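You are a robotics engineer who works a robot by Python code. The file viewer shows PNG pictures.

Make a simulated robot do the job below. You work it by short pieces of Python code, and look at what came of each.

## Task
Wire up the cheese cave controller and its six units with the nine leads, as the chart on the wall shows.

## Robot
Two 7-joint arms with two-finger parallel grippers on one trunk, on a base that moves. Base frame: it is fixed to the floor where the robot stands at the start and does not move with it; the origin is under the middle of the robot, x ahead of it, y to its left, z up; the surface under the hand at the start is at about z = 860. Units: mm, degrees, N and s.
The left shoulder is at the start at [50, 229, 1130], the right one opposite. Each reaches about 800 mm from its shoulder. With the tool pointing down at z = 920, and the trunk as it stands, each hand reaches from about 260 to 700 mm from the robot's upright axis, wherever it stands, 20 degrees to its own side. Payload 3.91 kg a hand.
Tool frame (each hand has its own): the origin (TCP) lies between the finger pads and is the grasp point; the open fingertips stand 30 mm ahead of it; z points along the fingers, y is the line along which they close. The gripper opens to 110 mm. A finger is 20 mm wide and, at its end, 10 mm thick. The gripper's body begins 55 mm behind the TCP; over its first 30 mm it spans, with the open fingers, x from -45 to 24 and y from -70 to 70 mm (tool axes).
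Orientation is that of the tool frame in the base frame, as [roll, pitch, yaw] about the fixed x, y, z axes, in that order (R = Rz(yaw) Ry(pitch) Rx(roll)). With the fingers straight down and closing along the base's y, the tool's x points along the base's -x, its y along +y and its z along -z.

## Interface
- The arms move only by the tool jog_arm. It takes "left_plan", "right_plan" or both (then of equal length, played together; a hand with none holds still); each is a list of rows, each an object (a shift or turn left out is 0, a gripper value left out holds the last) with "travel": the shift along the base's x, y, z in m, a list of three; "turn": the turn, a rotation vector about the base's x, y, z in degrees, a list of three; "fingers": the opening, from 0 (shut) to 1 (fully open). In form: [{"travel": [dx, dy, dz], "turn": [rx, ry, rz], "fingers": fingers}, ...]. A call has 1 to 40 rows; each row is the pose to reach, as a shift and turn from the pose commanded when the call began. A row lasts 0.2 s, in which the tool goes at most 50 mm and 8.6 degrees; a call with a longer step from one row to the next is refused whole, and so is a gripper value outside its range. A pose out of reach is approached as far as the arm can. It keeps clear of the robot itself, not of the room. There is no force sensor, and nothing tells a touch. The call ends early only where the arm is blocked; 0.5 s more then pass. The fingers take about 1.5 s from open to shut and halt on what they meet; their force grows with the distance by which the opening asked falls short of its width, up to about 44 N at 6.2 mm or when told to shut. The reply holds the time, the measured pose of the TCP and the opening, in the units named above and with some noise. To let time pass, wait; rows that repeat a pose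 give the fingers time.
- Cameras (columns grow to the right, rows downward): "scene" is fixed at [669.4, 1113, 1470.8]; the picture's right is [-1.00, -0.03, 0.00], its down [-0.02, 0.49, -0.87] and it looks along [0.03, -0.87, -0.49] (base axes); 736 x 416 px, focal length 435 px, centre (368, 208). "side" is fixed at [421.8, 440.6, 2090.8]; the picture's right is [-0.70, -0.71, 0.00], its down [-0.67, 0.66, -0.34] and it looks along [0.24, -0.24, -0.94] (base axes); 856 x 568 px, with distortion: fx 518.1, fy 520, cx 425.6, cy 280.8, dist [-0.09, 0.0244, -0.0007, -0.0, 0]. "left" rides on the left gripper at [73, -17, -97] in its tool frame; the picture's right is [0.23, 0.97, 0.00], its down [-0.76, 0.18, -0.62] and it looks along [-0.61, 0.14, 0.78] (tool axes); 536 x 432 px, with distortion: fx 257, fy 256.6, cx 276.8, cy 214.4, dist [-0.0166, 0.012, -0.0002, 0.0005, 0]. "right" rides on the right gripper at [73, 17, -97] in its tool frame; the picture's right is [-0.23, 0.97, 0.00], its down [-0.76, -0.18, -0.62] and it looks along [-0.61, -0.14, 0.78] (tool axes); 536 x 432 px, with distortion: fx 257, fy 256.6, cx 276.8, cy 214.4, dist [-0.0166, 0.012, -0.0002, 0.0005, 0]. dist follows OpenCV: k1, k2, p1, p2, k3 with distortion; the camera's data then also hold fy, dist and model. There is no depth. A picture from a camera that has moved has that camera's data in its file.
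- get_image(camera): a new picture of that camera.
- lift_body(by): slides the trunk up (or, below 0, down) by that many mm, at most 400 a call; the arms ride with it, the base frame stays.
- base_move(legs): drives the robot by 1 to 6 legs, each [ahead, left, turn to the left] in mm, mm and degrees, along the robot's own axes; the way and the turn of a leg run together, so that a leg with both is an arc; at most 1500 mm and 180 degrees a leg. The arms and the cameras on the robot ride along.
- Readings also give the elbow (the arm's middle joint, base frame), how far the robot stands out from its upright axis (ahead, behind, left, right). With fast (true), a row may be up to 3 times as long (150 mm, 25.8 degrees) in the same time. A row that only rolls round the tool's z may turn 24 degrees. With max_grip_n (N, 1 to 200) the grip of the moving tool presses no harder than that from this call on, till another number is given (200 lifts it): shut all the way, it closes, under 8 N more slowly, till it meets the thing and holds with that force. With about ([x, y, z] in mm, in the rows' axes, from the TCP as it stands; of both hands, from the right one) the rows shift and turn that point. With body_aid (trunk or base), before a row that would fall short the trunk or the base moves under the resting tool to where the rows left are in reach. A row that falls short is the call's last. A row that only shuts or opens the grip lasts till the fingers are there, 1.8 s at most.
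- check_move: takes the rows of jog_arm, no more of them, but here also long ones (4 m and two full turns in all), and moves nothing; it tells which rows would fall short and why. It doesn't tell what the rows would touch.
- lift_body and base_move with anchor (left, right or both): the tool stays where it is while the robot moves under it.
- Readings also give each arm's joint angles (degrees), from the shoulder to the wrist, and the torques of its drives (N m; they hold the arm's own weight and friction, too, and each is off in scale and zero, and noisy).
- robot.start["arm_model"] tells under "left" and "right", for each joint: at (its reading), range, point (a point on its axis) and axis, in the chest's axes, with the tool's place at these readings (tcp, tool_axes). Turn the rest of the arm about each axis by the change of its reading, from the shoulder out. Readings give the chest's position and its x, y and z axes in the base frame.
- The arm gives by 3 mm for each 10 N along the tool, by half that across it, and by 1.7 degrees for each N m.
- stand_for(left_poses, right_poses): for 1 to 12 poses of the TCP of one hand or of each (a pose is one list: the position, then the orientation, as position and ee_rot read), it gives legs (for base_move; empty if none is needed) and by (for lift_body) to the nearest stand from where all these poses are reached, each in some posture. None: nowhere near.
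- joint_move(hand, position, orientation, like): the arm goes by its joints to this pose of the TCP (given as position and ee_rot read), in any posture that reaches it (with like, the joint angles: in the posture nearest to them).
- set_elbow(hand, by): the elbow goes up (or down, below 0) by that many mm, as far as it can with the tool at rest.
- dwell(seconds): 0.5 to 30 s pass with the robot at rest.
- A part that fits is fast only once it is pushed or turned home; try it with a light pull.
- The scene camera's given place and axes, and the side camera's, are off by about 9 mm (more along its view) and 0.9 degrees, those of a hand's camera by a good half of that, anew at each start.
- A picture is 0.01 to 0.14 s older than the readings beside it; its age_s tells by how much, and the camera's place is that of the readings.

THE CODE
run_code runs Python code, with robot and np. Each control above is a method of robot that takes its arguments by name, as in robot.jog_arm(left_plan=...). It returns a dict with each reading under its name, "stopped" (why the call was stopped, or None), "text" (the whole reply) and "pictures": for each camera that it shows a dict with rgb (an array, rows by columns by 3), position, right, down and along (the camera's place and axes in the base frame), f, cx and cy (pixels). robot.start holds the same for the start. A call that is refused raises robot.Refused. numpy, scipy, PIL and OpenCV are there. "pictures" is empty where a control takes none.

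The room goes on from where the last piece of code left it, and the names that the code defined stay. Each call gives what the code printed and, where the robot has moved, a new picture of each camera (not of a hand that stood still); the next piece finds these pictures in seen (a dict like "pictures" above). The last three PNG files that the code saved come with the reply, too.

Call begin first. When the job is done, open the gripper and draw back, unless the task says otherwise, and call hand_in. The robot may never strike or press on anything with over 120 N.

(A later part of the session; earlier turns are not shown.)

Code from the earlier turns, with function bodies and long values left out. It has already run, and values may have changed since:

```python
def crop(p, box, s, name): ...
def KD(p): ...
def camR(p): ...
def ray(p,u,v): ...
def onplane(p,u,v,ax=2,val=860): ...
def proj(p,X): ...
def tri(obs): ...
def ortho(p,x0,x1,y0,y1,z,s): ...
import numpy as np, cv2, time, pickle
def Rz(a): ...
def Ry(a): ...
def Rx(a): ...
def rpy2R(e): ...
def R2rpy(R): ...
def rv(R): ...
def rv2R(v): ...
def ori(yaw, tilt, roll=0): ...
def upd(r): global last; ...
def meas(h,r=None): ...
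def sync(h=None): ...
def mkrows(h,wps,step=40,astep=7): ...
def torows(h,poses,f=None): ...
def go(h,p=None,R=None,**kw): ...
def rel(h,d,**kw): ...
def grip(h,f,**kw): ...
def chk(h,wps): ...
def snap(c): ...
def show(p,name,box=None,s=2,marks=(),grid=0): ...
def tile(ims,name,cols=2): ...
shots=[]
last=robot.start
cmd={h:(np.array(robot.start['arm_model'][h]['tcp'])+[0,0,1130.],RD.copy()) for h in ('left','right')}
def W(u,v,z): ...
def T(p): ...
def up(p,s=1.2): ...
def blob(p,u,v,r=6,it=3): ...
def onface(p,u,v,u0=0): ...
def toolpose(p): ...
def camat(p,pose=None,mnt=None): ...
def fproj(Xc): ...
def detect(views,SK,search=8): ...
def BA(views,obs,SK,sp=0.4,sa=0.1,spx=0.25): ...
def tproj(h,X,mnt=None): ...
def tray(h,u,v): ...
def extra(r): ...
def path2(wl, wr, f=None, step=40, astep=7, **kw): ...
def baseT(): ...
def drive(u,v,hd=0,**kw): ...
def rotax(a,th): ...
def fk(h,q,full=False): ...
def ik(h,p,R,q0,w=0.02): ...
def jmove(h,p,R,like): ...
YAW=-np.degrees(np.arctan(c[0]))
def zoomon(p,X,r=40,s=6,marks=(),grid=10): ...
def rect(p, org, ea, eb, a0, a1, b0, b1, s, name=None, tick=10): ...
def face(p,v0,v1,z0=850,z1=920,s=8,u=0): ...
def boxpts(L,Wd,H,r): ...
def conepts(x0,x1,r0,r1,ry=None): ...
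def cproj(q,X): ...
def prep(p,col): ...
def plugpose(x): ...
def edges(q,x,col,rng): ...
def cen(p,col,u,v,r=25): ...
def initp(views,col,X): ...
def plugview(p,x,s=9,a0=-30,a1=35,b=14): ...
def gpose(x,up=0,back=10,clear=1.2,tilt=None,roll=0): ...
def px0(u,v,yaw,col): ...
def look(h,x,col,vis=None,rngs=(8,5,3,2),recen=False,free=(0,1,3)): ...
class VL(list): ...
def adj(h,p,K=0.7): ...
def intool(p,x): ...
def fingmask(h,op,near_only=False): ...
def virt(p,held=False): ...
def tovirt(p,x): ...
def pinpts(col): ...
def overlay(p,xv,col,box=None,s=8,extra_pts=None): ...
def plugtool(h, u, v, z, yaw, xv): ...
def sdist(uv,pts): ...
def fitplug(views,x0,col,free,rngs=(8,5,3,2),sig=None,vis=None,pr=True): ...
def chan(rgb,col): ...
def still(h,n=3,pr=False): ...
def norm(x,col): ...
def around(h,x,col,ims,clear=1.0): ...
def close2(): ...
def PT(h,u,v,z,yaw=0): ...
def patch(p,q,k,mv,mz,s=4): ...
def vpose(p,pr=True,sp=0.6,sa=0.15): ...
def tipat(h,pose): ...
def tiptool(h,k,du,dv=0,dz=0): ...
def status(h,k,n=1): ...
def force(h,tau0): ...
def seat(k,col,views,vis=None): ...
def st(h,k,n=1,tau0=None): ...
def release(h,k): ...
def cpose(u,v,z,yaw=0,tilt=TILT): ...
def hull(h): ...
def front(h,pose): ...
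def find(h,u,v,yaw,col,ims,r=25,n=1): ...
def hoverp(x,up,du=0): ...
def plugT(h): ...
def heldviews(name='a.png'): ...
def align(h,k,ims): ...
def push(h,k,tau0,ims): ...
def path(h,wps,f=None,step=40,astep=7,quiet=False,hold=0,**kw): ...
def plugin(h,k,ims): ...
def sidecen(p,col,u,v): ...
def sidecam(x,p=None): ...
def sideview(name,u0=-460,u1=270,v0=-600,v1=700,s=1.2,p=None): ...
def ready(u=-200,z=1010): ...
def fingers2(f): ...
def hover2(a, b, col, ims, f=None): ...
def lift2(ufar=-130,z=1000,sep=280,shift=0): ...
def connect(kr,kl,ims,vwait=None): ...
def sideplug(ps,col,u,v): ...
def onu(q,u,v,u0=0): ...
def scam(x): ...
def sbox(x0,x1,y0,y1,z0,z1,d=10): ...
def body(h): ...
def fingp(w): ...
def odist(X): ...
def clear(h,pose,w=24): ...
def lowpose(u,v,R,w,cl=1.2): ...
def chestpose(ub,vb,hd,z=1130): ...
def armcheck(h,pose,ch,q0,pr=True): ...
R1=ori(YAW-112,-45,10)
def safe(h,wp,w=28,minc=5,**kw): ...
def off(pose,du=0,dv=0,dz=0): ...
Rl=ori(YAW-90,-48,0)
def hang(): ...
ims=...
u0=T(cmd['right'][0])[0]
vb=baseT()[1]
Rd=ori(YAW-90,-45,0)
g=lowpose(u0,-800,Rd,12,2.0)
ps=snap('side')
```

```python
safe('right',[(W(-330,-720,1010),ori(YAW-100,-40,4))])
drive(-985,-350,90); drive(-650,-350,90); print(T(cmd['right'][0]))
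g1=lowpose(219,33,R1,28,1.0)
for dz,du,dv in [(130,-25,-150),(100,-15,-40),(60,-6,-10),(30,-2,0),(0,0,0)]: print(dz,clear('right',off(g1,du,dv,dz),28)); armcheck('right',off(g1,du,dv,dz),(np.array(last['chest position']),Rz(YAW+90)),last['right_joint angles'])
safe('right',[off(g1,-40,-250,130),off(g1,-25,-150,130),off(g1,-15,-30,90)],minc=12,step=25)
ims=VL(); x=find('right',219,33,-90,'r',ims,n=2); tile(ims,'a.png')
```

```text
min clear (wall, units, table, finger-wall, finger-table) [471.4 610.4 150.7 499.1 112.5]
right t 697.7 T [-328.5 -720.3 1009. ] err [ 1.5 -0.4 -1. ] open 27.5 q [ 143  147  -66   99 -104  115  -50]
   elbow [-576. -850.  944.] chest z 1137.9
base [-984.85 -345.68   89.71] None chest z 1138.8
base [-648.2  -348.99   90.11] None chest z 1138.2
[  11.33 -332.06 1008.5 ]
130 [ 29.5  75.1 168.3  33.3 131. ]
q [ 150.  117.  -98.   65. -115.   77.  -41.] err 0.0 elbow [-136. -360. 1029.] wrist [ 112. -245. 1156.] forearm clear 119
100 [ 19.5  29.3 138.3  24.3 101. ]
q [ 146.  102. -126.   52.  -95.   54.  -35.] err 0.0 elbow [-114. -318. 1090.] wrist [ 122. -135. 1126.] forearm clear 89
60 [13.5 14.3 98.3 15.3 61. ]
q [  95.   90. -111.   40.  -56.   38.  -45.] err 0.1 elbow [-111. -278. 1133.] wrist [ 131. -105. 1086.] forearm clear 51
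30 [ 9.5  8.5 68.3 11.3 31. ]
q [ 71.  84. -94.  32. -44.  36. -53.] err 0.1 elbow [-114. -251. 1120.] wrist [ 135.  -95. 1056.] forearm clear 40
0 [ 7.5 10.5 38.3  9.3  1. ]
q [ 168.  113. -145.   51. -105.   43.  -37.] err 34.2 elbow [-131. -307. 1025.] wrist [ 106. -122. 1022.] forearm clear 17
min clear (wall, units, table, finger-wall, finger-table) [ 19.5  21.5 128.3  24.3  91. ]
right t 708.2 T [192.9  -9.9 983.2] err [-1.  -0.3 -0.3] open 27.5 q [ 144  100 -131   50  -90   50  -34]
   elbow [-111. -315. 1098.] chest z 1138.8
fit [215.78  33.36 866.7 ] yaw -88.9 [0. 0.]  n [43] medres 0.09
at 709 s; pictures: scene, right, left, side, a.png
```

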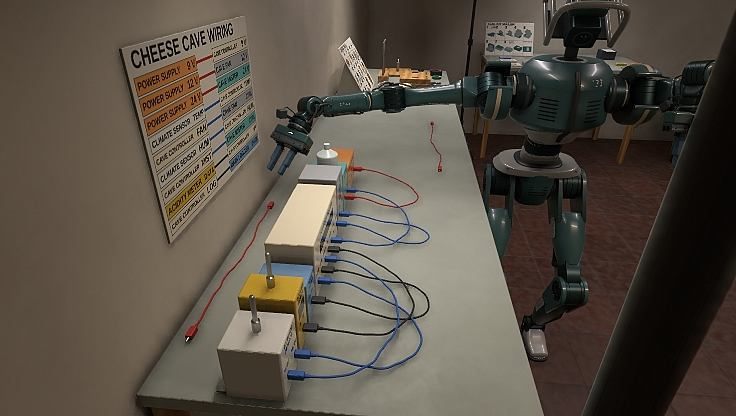

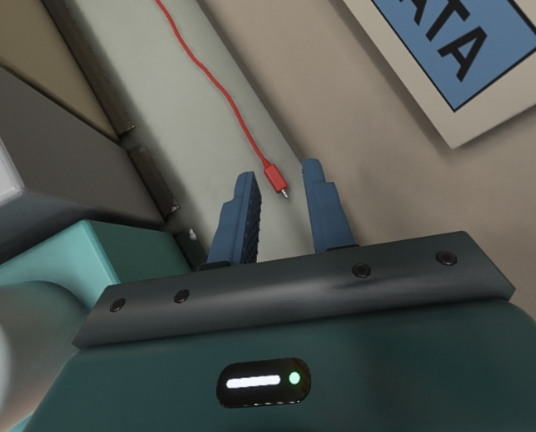

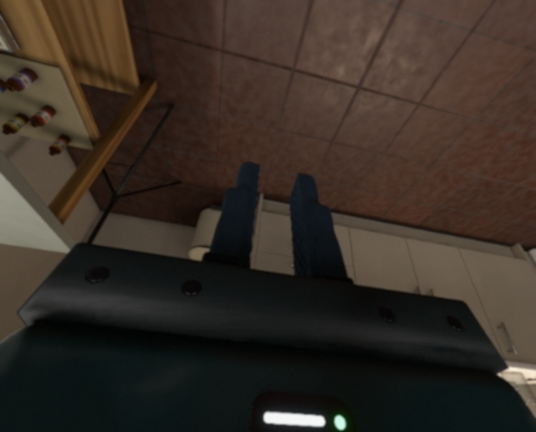

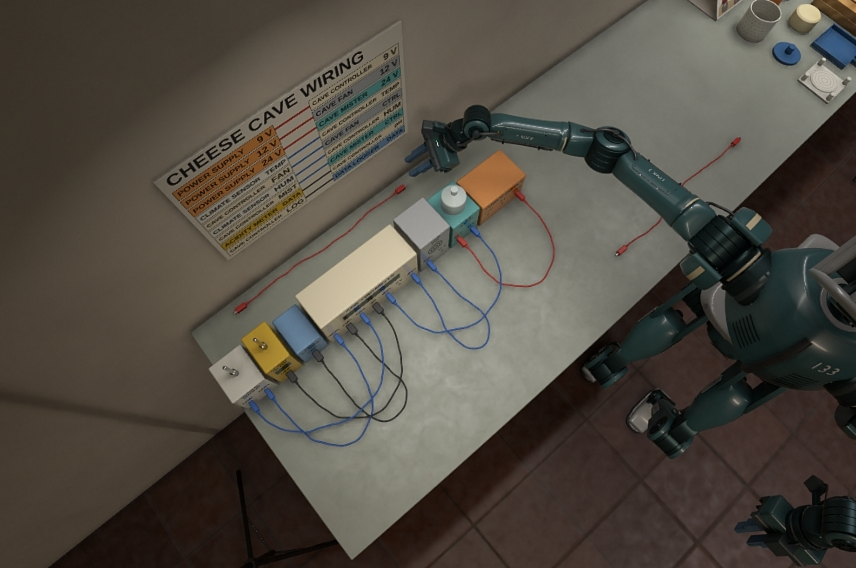

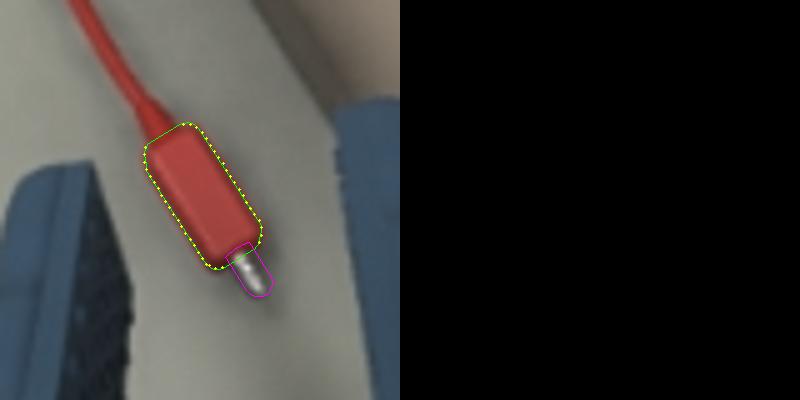

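```python
u,v,_=T(x[:3]); out=[]
for ps_ in range(-26,-13,2):
  for ti in (-50,-45,-40):
    for ro in (6,8,10):
        R=ori(YAW-90+ps_,ti,ro); g=lowpose(u,v,R,28,1.0); c=clear('right',g,28); c2=clear('right',off(g,0,0,25),28); out.append((min(c[0],c[1],c[3],c2[1]),ps_,ti,ro,*c))
out=np.array(out); out=out[np.argsort(-out[:,0])]; print(out[:4])
_,ps_,ti,ro=out[0,:4]; R1=ori(YAW-90+ps_,ti,ro); g=lowpose(u,v,R1,28,1.0)
r=upd(robot.set_elbow(hand='right',by=30)); extra(r); print(T(r['right_elbow']),r['right_joint angles'],meas('right')[0]-cmd['right'][0])
p=still('right',2); adj('right',p,1)
safe('right',[off(g,-5,-12,60),off(g,0,0,25)],minc=7,step=8)
ims=VL(); x=find('right',u,v,-90,'r',ims,n=2); print(clear('right',cmd['right'],28)); tile(ims,'a.png')
```

```text
[[  8.9 -20.  -45.   10.    8.9   9.9  38.3  12.7   1. ]
 [  8.8 -18.  -50.   10.    8.8  10.8  30.6  13.4   1. ]
 [  8.5 -22.  -40.   10.    8.5   8.7  45.6  12.    1. ]
 [  7.8 -24.  -50.    6.    9.2   7.8  30.8  11.9   1. ]]
[-110.29 -315.84 1124.5 ] [116.9, 97.5, -115.7, 50.1, -78.2, 44.5, -35.1] [ 0.4  -0.41  0.47]
min clear (wall, units, table, finger-wall, finger-table) [ 8.9  8.6 63.3 12.7 26. ]
right t 714.7 T [206.9  19.3 919.8] err [ 0.7 -1.2  1.3] open 27.5 q [  91   81 -130   28  -19   36  -64]
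   elbow [-119. -236. 1130.] chest z 1140.6
fit [216.59  32.18 866.7 ] yaw -90.1 [0. 0.]  n [57] medres 0.28
[ 8.9  9.8 64.1 12.5 26.8]
at 716 s; pictures: scene, right, side, a.png
```

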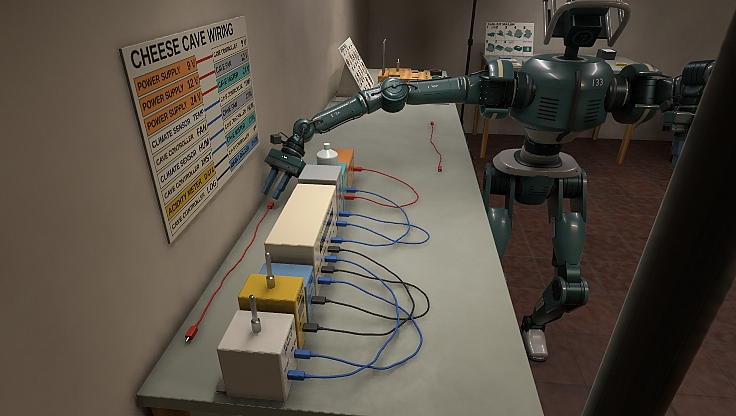

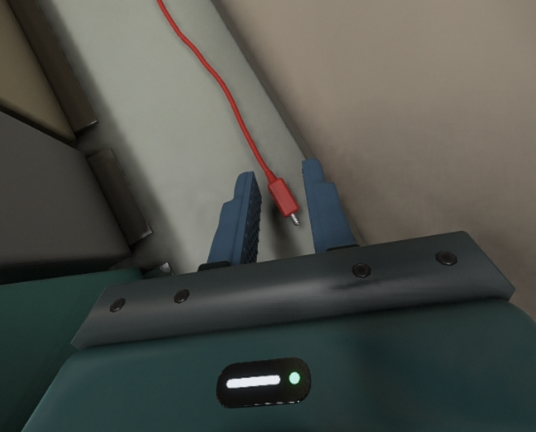

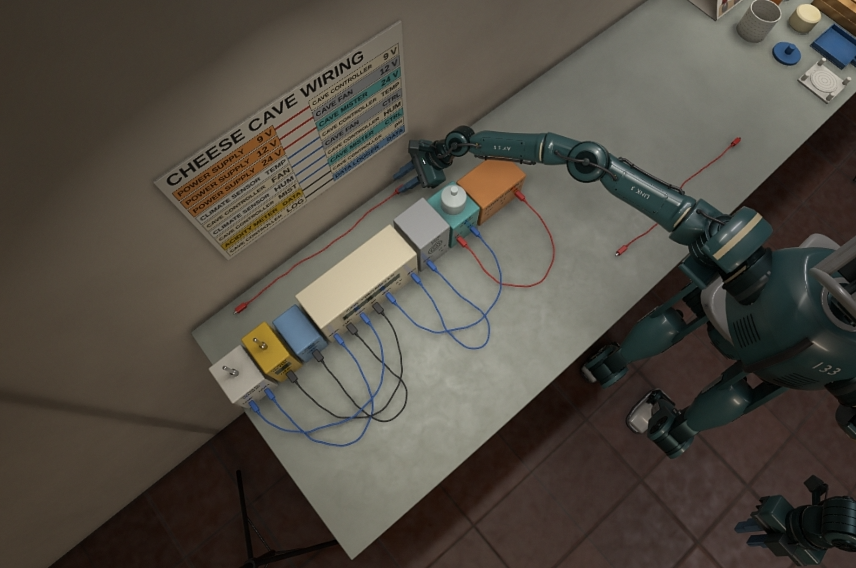

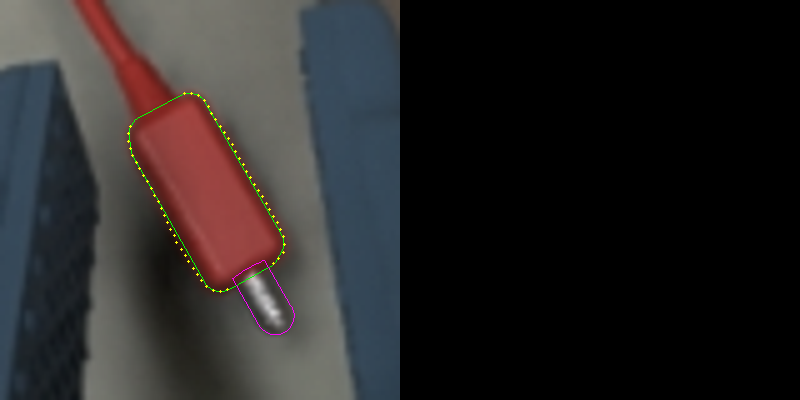

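```python
u,v,_=T(x[:3]); g=lowpose(u,v,R1,27,0.8)
safe('right',[g],minc=7,step=6,w=27)
p1=snap('right'); grip('right',0); p2=snap('right')
t=T(g[0])
safe('right',[off(g,0,-8,12),(W(t[0]-12,t[1]-50,t[2]+30),ori(YAW-104,-45,8))],minc=7,step=8,w=12); p3=snap('right')
tile([show(p,None,(220,110,340,230),5) for p in (p1,p2,p3)],'a.png',3)
```

```text
min clear (wall, units, table, finger-wall, finger-table) [ 8.1 10.1 38.  12.4  0.8]
right t 717.1 T [206.6  20.2 893.2] err [-0.2  0.9 -0. ] open 27.5 q [  76   77 -124   22   -4   37  -72]
   elbow [-123. -220. 1110.] chest z 1140.6
right opening 11.6 None
min clear (wall, units, table, finger-wall, finger-table) [ 8.1  9.5 44.  19.3  8.1]
right t 720.0 T [194.8 -30.  923.5] err [-0.1  0.7  0.3] open 11.5 q [  96   92 -122   38  -30   41  -69]
   elbow [-109. -296. 1132.] chest z 1140.6
at 720 s; pictures: scene, right, side, a.png
```

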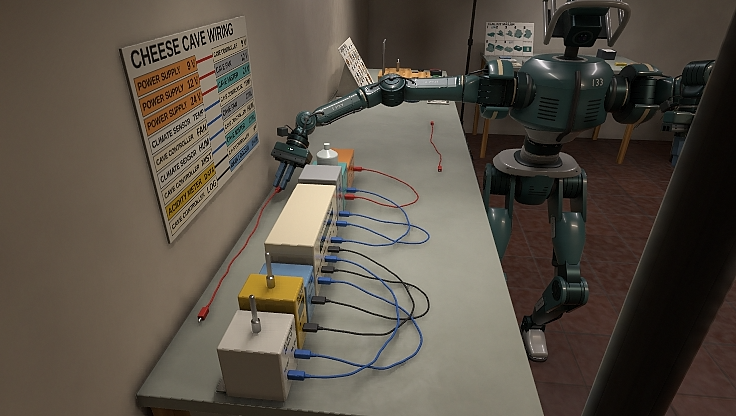

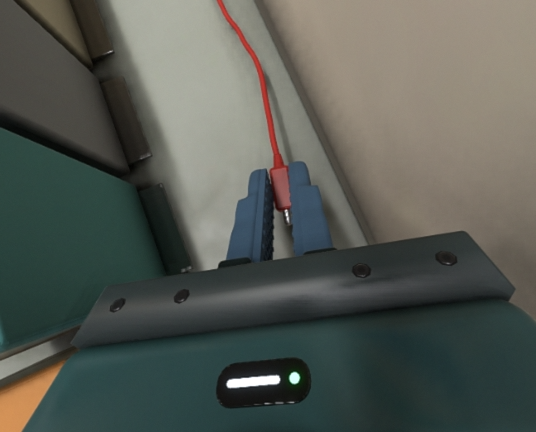

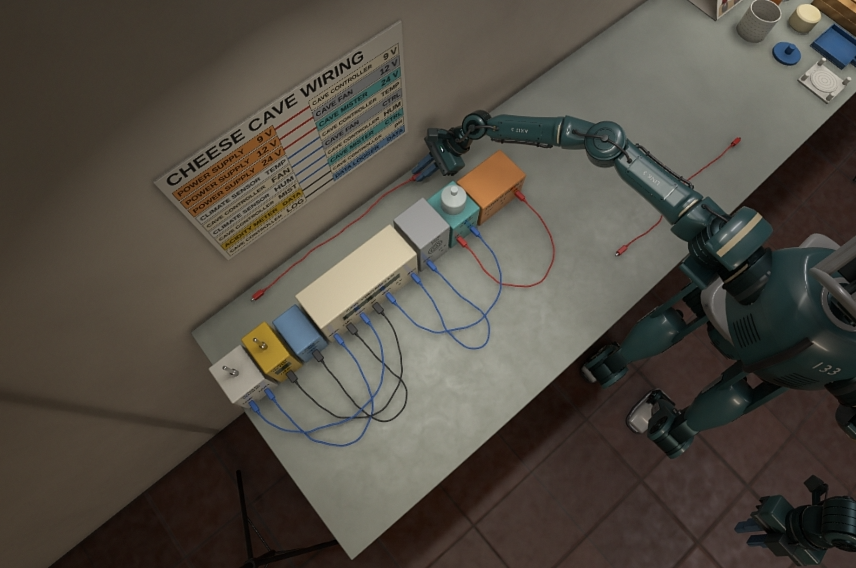

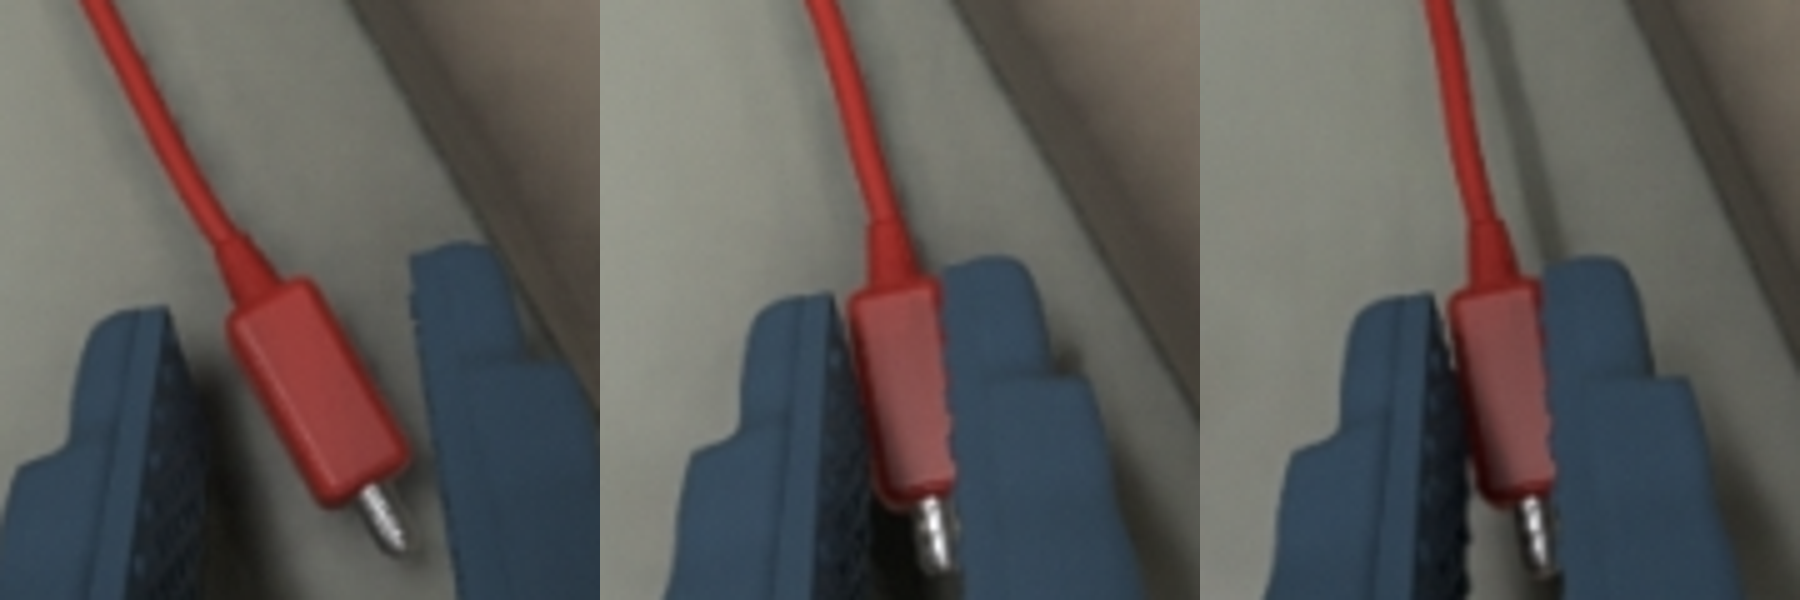

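```python
safe('right',[(W(175,-130,935),ori(YAW-97,-45,5)),(W(165,-270,935),ori(YAW-95,-45,4))],minc=10,step=15,w=12)
drive(-650,-680,90); print(T(cmd['right'][0]))
upd(robot.lift_body(by=120)); sync()
safe('right',[(W(140,-620,1200),ori(YAW-92,-45,0))],step=20,w=12)
```

```text
min clear (wall, units, table, finger-wall, finger-table) [15.4  5.4 70.  35.  33.6]
Traceback (most recent call last):
  File "code75", line 2, in <module>
    safe('right',[(W(175,-130,935),ori(YAW-97,-45,5)),(W(165,-270,935),ori(YAW-95,-45,4))],minc=10,step=15,w=12)
    ~~~~^^^^^^^^^^^^^^^^^^^^^^^^^^^^^^^^^^^^^^^^^^^^^^^^^^^^^^^^^^^^^^^^^^^^^^^^^^^^^^^^^^^^^^^^^^^^^^^^^^^^^^^^
  File "code63", line 4, in safe
    if C[:,:4].min()<minc: raise RuntimeError('too near')
                           ^^^^^^^^^^^^^^^^^^^^^^^^^^^^^^
RuntimeError: too near
at 720 s; pictures: none, as the robot has not moved
```

```python
safe('right',[(W(188,-60,965),ori(YAW-101,-45,7)),(W(175,-150,985),ori(YAW-97,-45,5)),(W(165,-270,960),ori(YAW-95,-45,4))],minc=9,step=15,w=12)
drive(-650,-680,90); print(T(cmd['right'][0]))
upd(robot.lift_body(by=120)); sync()
safe('right',[(W(140,-620,1200),ori(YAW-92,-45,0))],step=20,w=12)
```

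```text
min clear (wall, units, table, finger-wall, finger-table) [14.9 14.2 75.8 34.3 39.5]
right t 724.4 T [ 164.9 -269.6  960.5] err [-0.1  0.4  0.5] open 11.5 q [  98  123 -100   46  -46   70  -84]
   elbow [-150. -453. 1124.] chest z 1146.4
base [-651.74 -677.13   89.81] None chest z 1147.0
[ 162.45 -597.99  959.8 ]
min clear (wall, units, table, finger-wall, finger-table) [ 35.8 448.  236.3  65.3 198.9]
right t 731.3 T [ 140.3 -621.7 1200.2] err [ 0.2 -1.7  0.2] open 11.5 q [ 79 126 -79  47 -43  85 -76]
   elbow [-160. -794. 1304.] chest z 1265.5
at 731 s; pictures: scene, right, left, side
```

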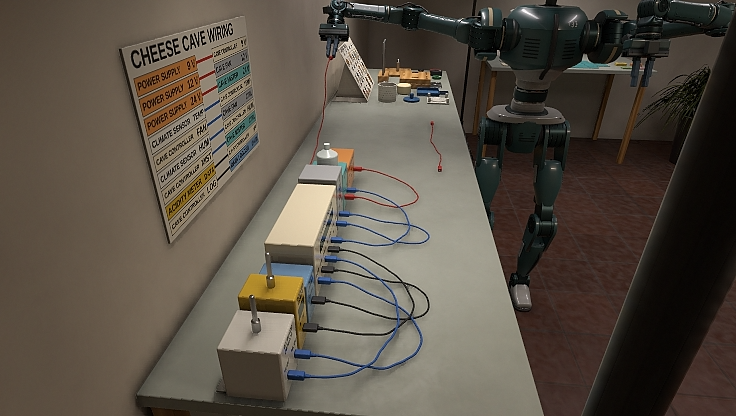

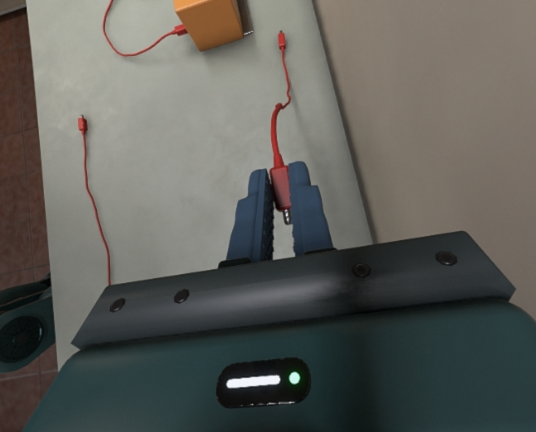

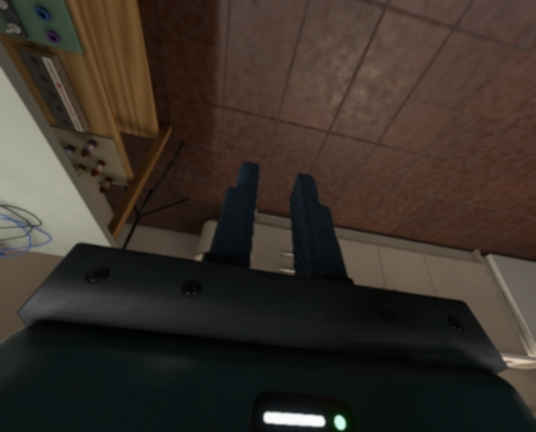

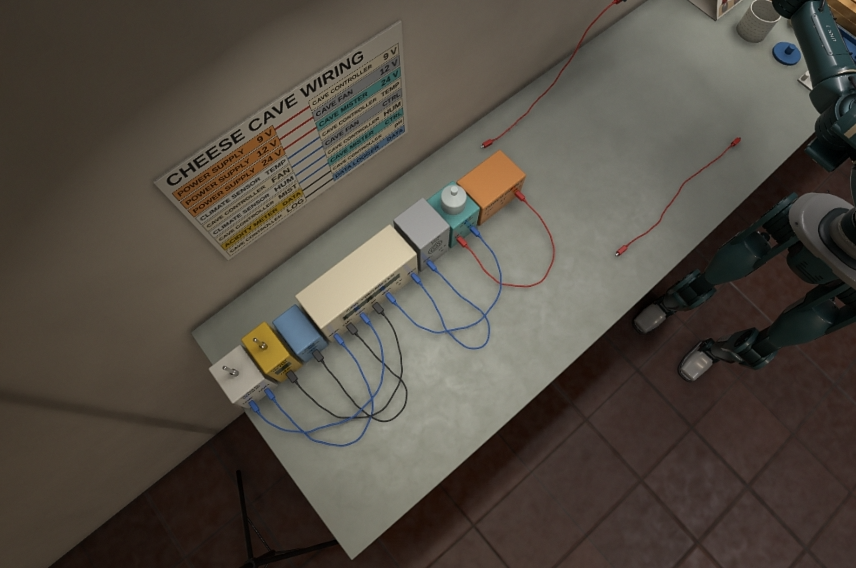

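```python
safe('right',[(W(110,-530,1330),Rl),(W(90,-450,1375),Rl),(W(70,-410,1410),Rl)],step=8,w=12)
drive(-840,-677,90); u0=T(cmd['right'][0])[0]; X=hang()
safe('right',[(W(u0,-410,1378),Rl)],step=4,w=12); upd(robot.dwell(seconds=3))
safe('right',[(W(u0,-470,1345),Rl),(W(u0,-540,1300),Rl),(W(u0,-610,1230),Rl)],step=12,w=12)
```

```text
min clear (wall, units, table, finger-wall, finger-table) [ 53.5 525.3 356.1  88.4 318.9]
right t 740.4 T [  69.  -409.8 1410.7] err [-1.   0.2  0.7] open 11.5 q [ 33 123 -27  51 -38  82 -46]
   elbow [-159. -701. 1409.] chest z 1265.5
base [-839.19 -677.99   90.11] None chest z 1265.1
hand [-116.57 -409.05 1410.7 ] free plug [ -84.86 -325.72  906.54] [array([383., 151.]), array([578., 182.])]
min clear (wall, units, table, finger-wall, finger-table) [307.6 512.2 522.9 343.5 490. ]
right t 746.8 T [-116.6 -409.4 1377.4] err [-0.   0.6 -0.6] open 11.5 q [ 40 122 -35  58 -39  78 -47]
   elbow [-342. -719. 1392.] chest z 1265.5
min clear (wall, units, table, finger-wall, finger-table) [307.6 512.6 374.9 343.6 342. ]
right t 754.8 T [-116.8 -611.7 1228.5] err [-0.4 -1.7 -1.5] open 11.5 q [ 80 140 -77  72 -41  79 -68]
   elbow [-398. -850. 1306.] chest z 1265.5
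at 755 s; pictures: scene, right, left, side
```

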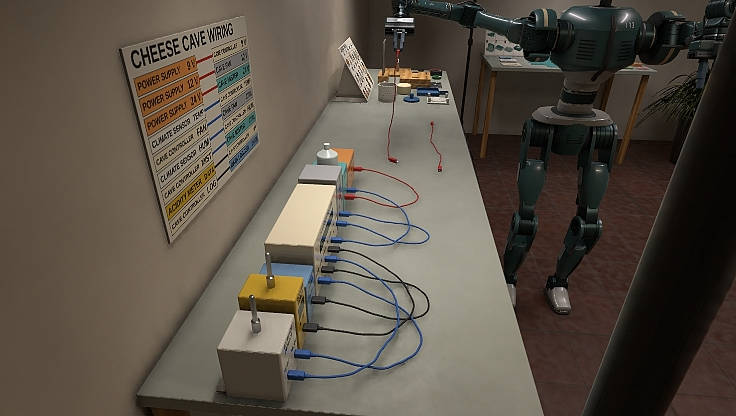

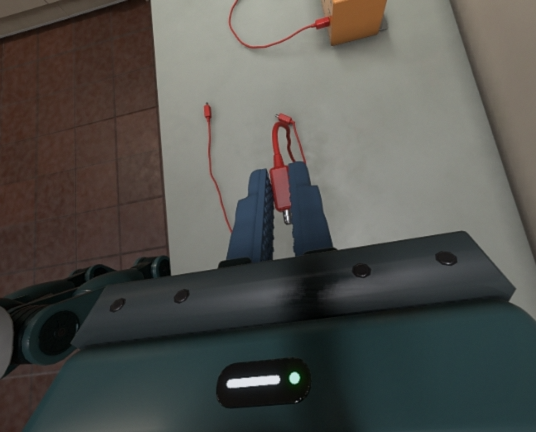

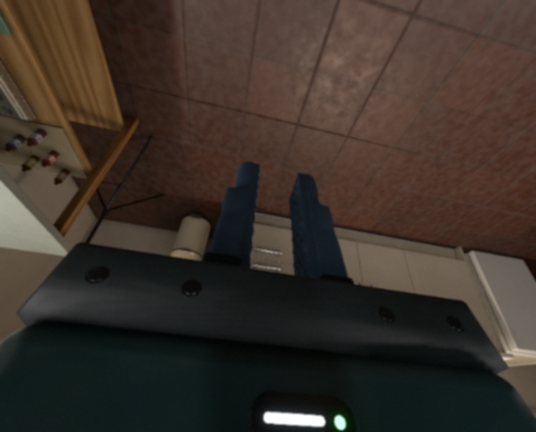

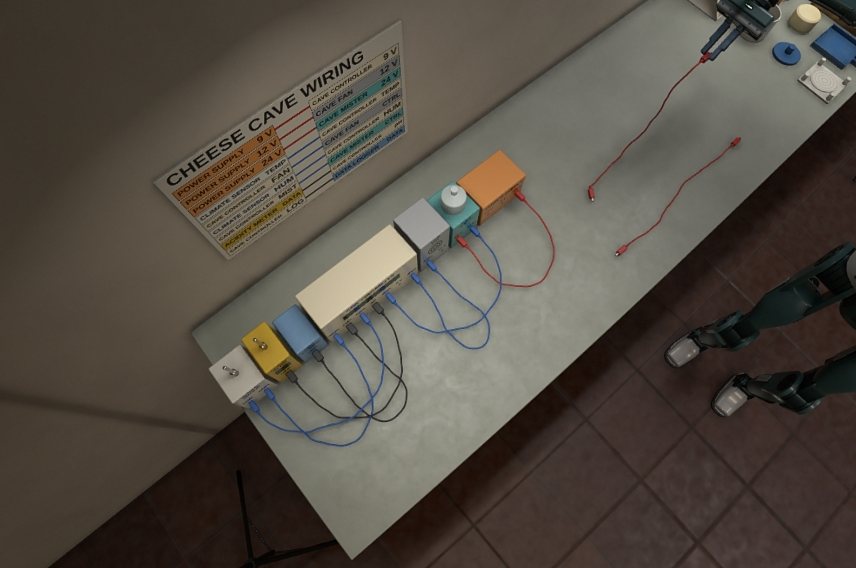

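```python
vb=baseT()[1]
drive(-840,vb-90,90); upd(robot.lift_body(by=-120)); sync()
drive(-840,vb-190,90); print(T(cmd['right'][0]))
safe('right',[(W(u0,-860,1000),Rd)],step=20,w=12)
g=lowpose(u0,-900,Rd,12,2.5)
safe('right',[off(g,0,0,25),g],w=12,step=12)
grip('right',28); safe('right',[off(g,0,-8,40),off(g,0,20,110)],step=20)
drive(-840,-600,90)
ps=snap('side'); sideview('a.png',-450,270,-1000,0,1.4,ps)
```

```text
base [-840.47 -769.53   90.01] None chest z 1265.0
base [-839.81 -865.84   89.91] None chest z 1143.3
[-116.56 -799.   1108.9 ]
min clear (wall, units, table, finger-wall, finger-table) [307.5 654.7 148.7 343.5 111.2]
right t 762.4 T [-116.5 -860.3 1000.8] err [ 0.1 -0.3  0.8] open 11.5 q [ 90 144 -92  70 -45  78 -80]
   elbow [ -411. -1056.  1144.] chest z 1143.3
min clear (wall, units, table, finger-wall, finger-table) [307.6 675.7  40.  343.6   2.5]
right t 765.2 T [-116.6 -914.9  895. ] err [0.  0.4 3.7] open 11.5 q [ 102  144 -104   56  -49   79  -95]
   elbow [ -409. -1050.  1088.] chest z 1144.3
right opening 27.5 None
min clear (wall, units, table, finger-wall, finger-table) [307.6 707.1  48.  335.6  10.5]
right t 767.6 T [-116.8 -896.6 1002.1] err [-0.3 -1.2  0.8] open 27.5 q [ 89 145 -92  65 -44  82 -84]
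   elbow [ -414. -1059.  1146.] chest z 1144.1
base [-836.97 -601.72   89.81] None chest z 1142.7
at 770 s; pictures: scene, right, left, side, a.png
```

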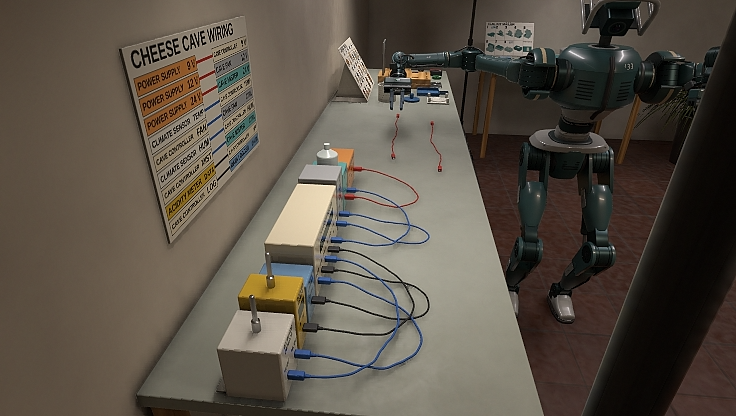

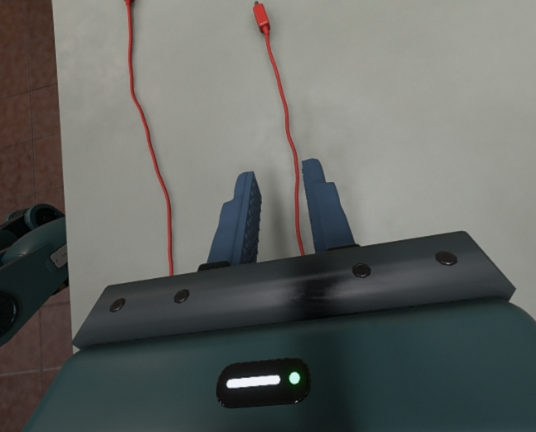

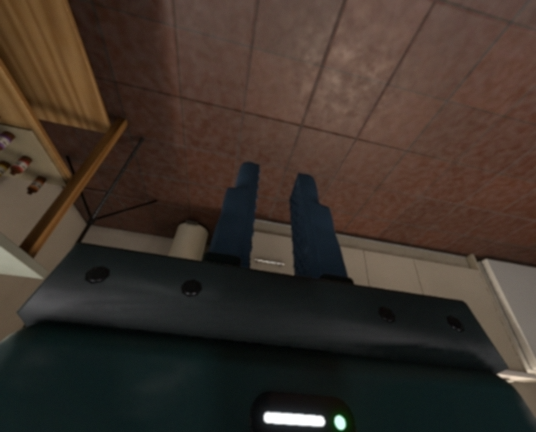

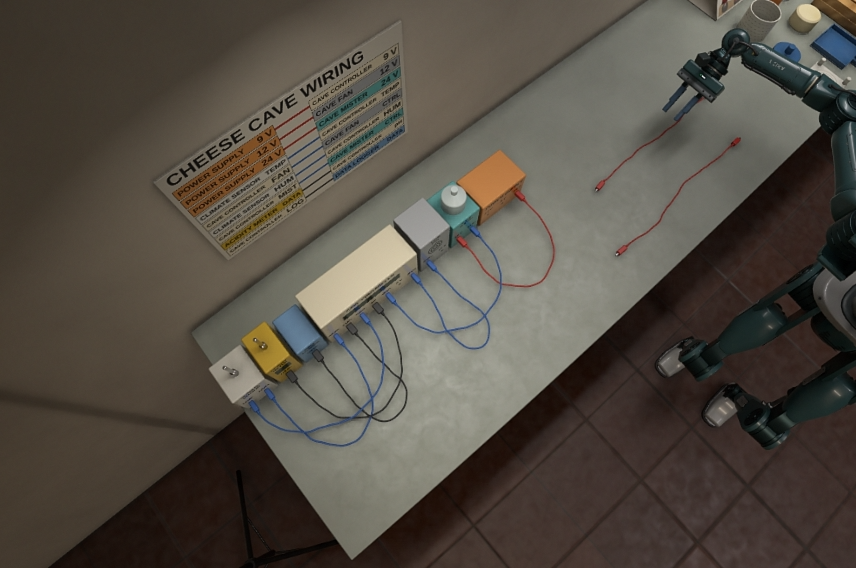

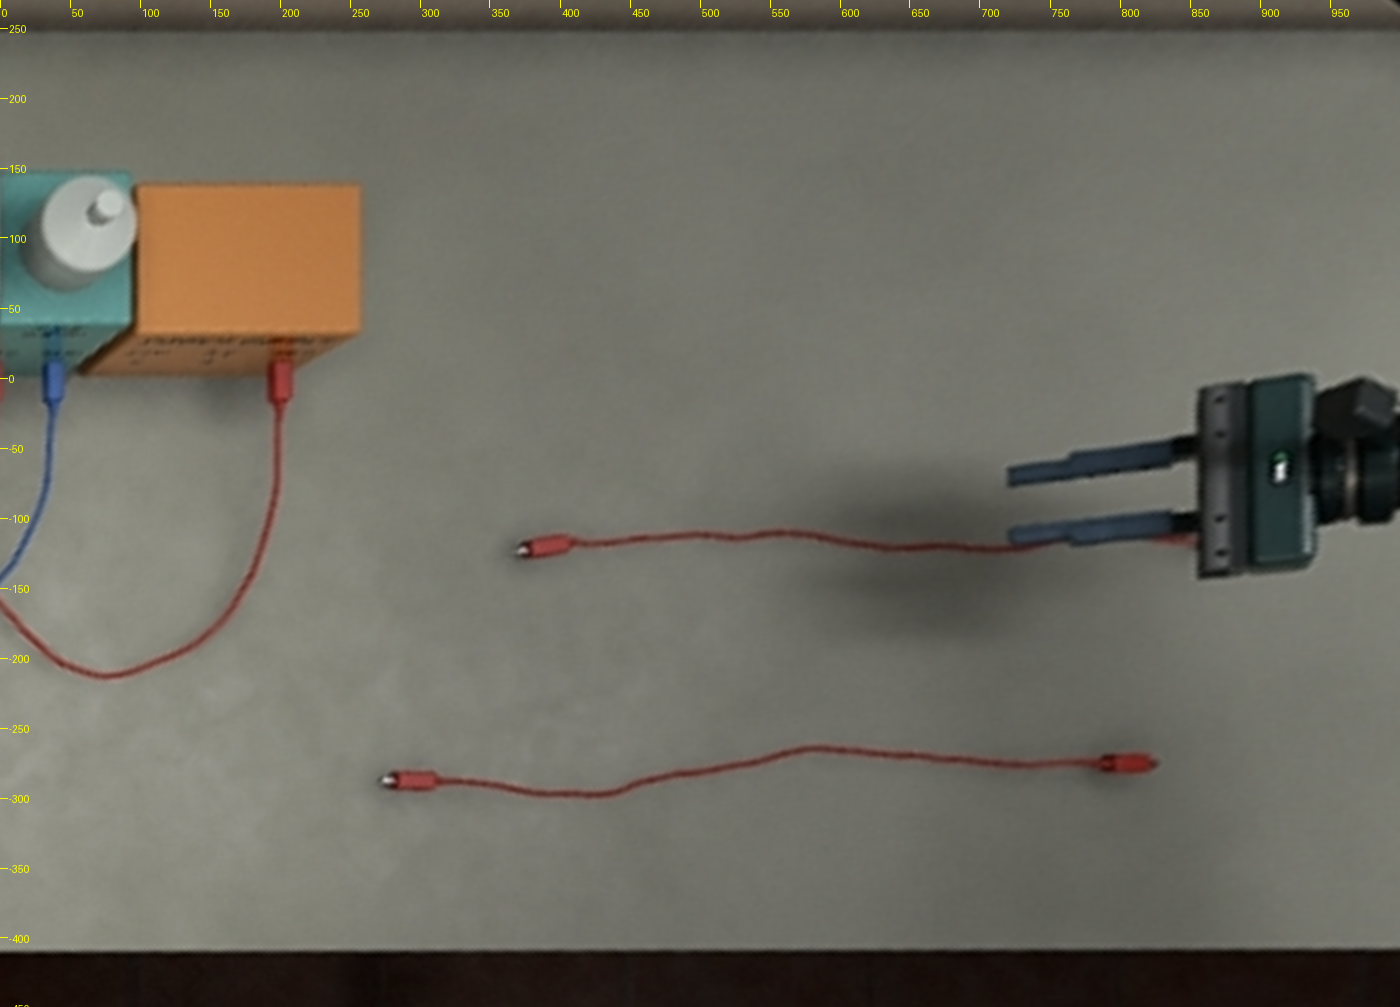

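```python
safe('right',[(W(-200,-450,1000),ori(YAW-40,0)),(W(-380,-310,1000),ori(YAW+30,18)),(W(-610,-130,1030),ori(YAW+90,22))])
drive(-840,-560,0)
print(T(cmd['right'][0]),T(cmd['left'][0]),last['right_joint angles'],last['left_joint angles'],T(last['right_elbow']))
drive(-730,-550,0); ready(-250,1010)
ps=snap('side'); r2a=sideplug(ps,'r',-275,-802); r2b=sideplug(ps,'r',-287,-295); print(r2a,r2b)
```

```text
min clear (wall, units, table, finger-wall, finger-table) [308.6 273.5 151.8 337.6 106.5]
right t 777.1 T [-610.4 -132.5 1029.7] err [-0.6 -2.5 -0.3] open 27.5 q [  68   50  -52  117 -113  103 -126]
   elbow [-380. -354. 1082.] chest z 1148.3
base [-841.86 -563.87    0.11] None chest z 1149.4
[-370.6  -788.71 1030.  ] [-444.95 -361.41 1080.3 ] [68.0, 50.1, -51.7, 116.6, -113.4, 102.8, -125.6] [114.3, 55.5, -93.7, 124.4, -83.4, 90.3, -111.1] [ -591.32 -1020.12  1079.  ]
base [-732.15 -544.98   -0.09] None chest z 1148.5
left t 785.0 T [-250.7 -329.1 1010. ] err [-0.6  0.9  0. ] [0.3 0.1 0.2] open 20.8 q [ 103   54  -99  115 -102   78 -117]
right t 785.0 T [-250.  -758.7 1009.4] err [ 0.1  1.3 -0.6] [ 0.1 -0.1  0.2] open 27.5 q [  67   47  -54  115 -117  101 -125]
[-275.94 -804.29] [-287.97 -296.88]
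at 785 s; pictures: scene, right, left, side
```

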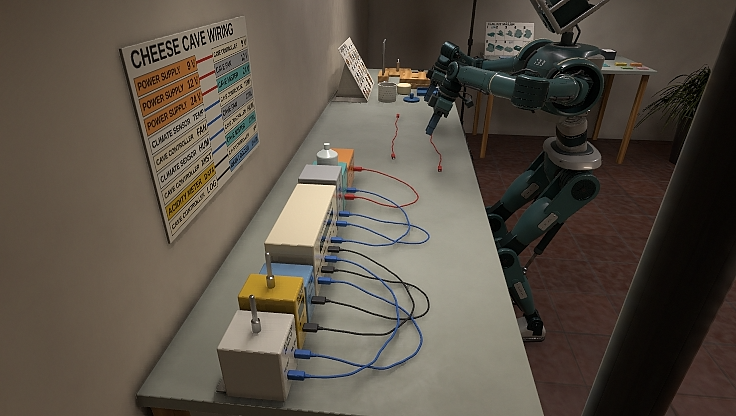

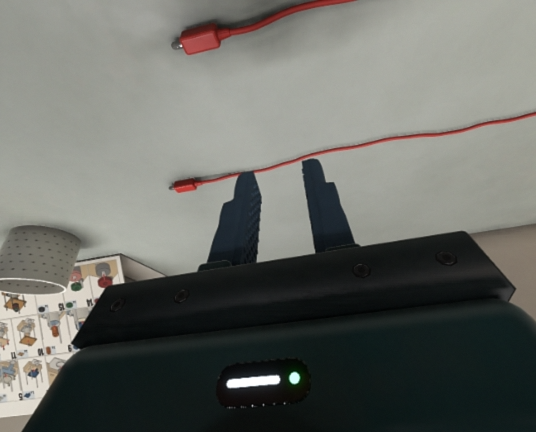

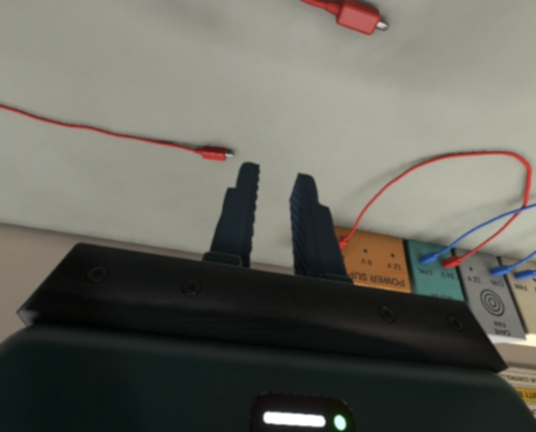

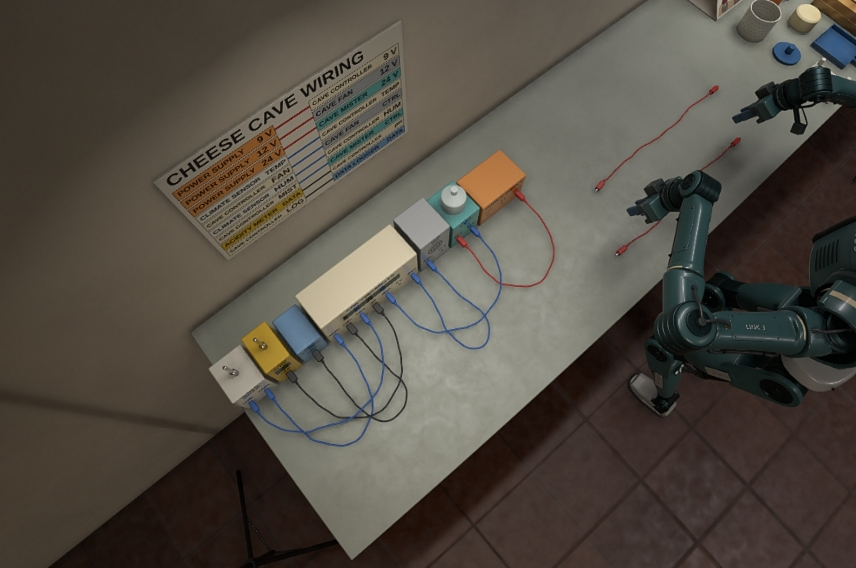

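```python
d=last['left_elbow'][2]-last['right_elbow'][2]; r=upd(robot.set_elbow(hand='right',by=float(d))); extra(r); print(d,r['right_joint angles'])
r1a=sideplug(ps,'r',-117,-900); r1b=sideplug(ps,'r',-120,-390); print(r1a,r1b)
ims=VL(); xa,xb_=hover2((*r2a,-90),(*r2b,90),'r',ims)
xa=around('right',xa,'r',ims); xb_=around('left',xb_,'r',ims); tile(ims,'b.png',4)
```

```text
118.79999999999995 [101.3, 53.2, -96.5, 115.1, -102.4, 79.1, -116.6]
[-117.67 -901.41] [-120.05 -392.95]
left t 790.6 T [-287.6 -308.9  945.4] err [ 0.4 -0.1  1.6] [-0.1 -0.1 -0. ] open 29.8 q [ 100   42 -108  106  -96   97  -26]
right t 790.6 T [-276.5 -790.1  943.4] err [-0.4  2.2 -0.4] [-0.1 -0.2 -0. ] open 29.8 q [  97   42 -104  104  -98   99  -29]
fit [-275.67 -801.92  866.7 ] yaw -89.6 [0. 0.]  n [59] medres 0.19
fit [-287.26 -291.55  866.7 ] yaw 87.9 [0. 0.]  n [59] medres 0.11
fit [-275.94 -801.99  866.7 ] yaw -90.0 [0. 0.]  n [60] medres 0.14
 correct 1.5 [ 12.54  -0.72 -27.38  -0.11]
fit [-275.95 -802.65  866.7 ] yaw -90.0 [0. 0.]  n [60] medres 0.18
right corner above table 1.72 xv [ 12.77   0.3  -27.59   0.03   0.03  -0.11]
fit [-288.09 -292.41  866.7 ] yaw 88.6 [0. 0.]  n [64] medres 0.19
 correct 1.85 [ 13.89   0.73 -27.7    0.11]
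fit [-287.15 -292.22  866.7 ] yaw 88.8 [0. 0.]  n [64] medres 0.38
left corner above table -0.25 xv [ 10.54  -0.8  -25.6    0.38  -0.07   0.08]
at 803 s; pictures: scene, right, left, side, b.png
```

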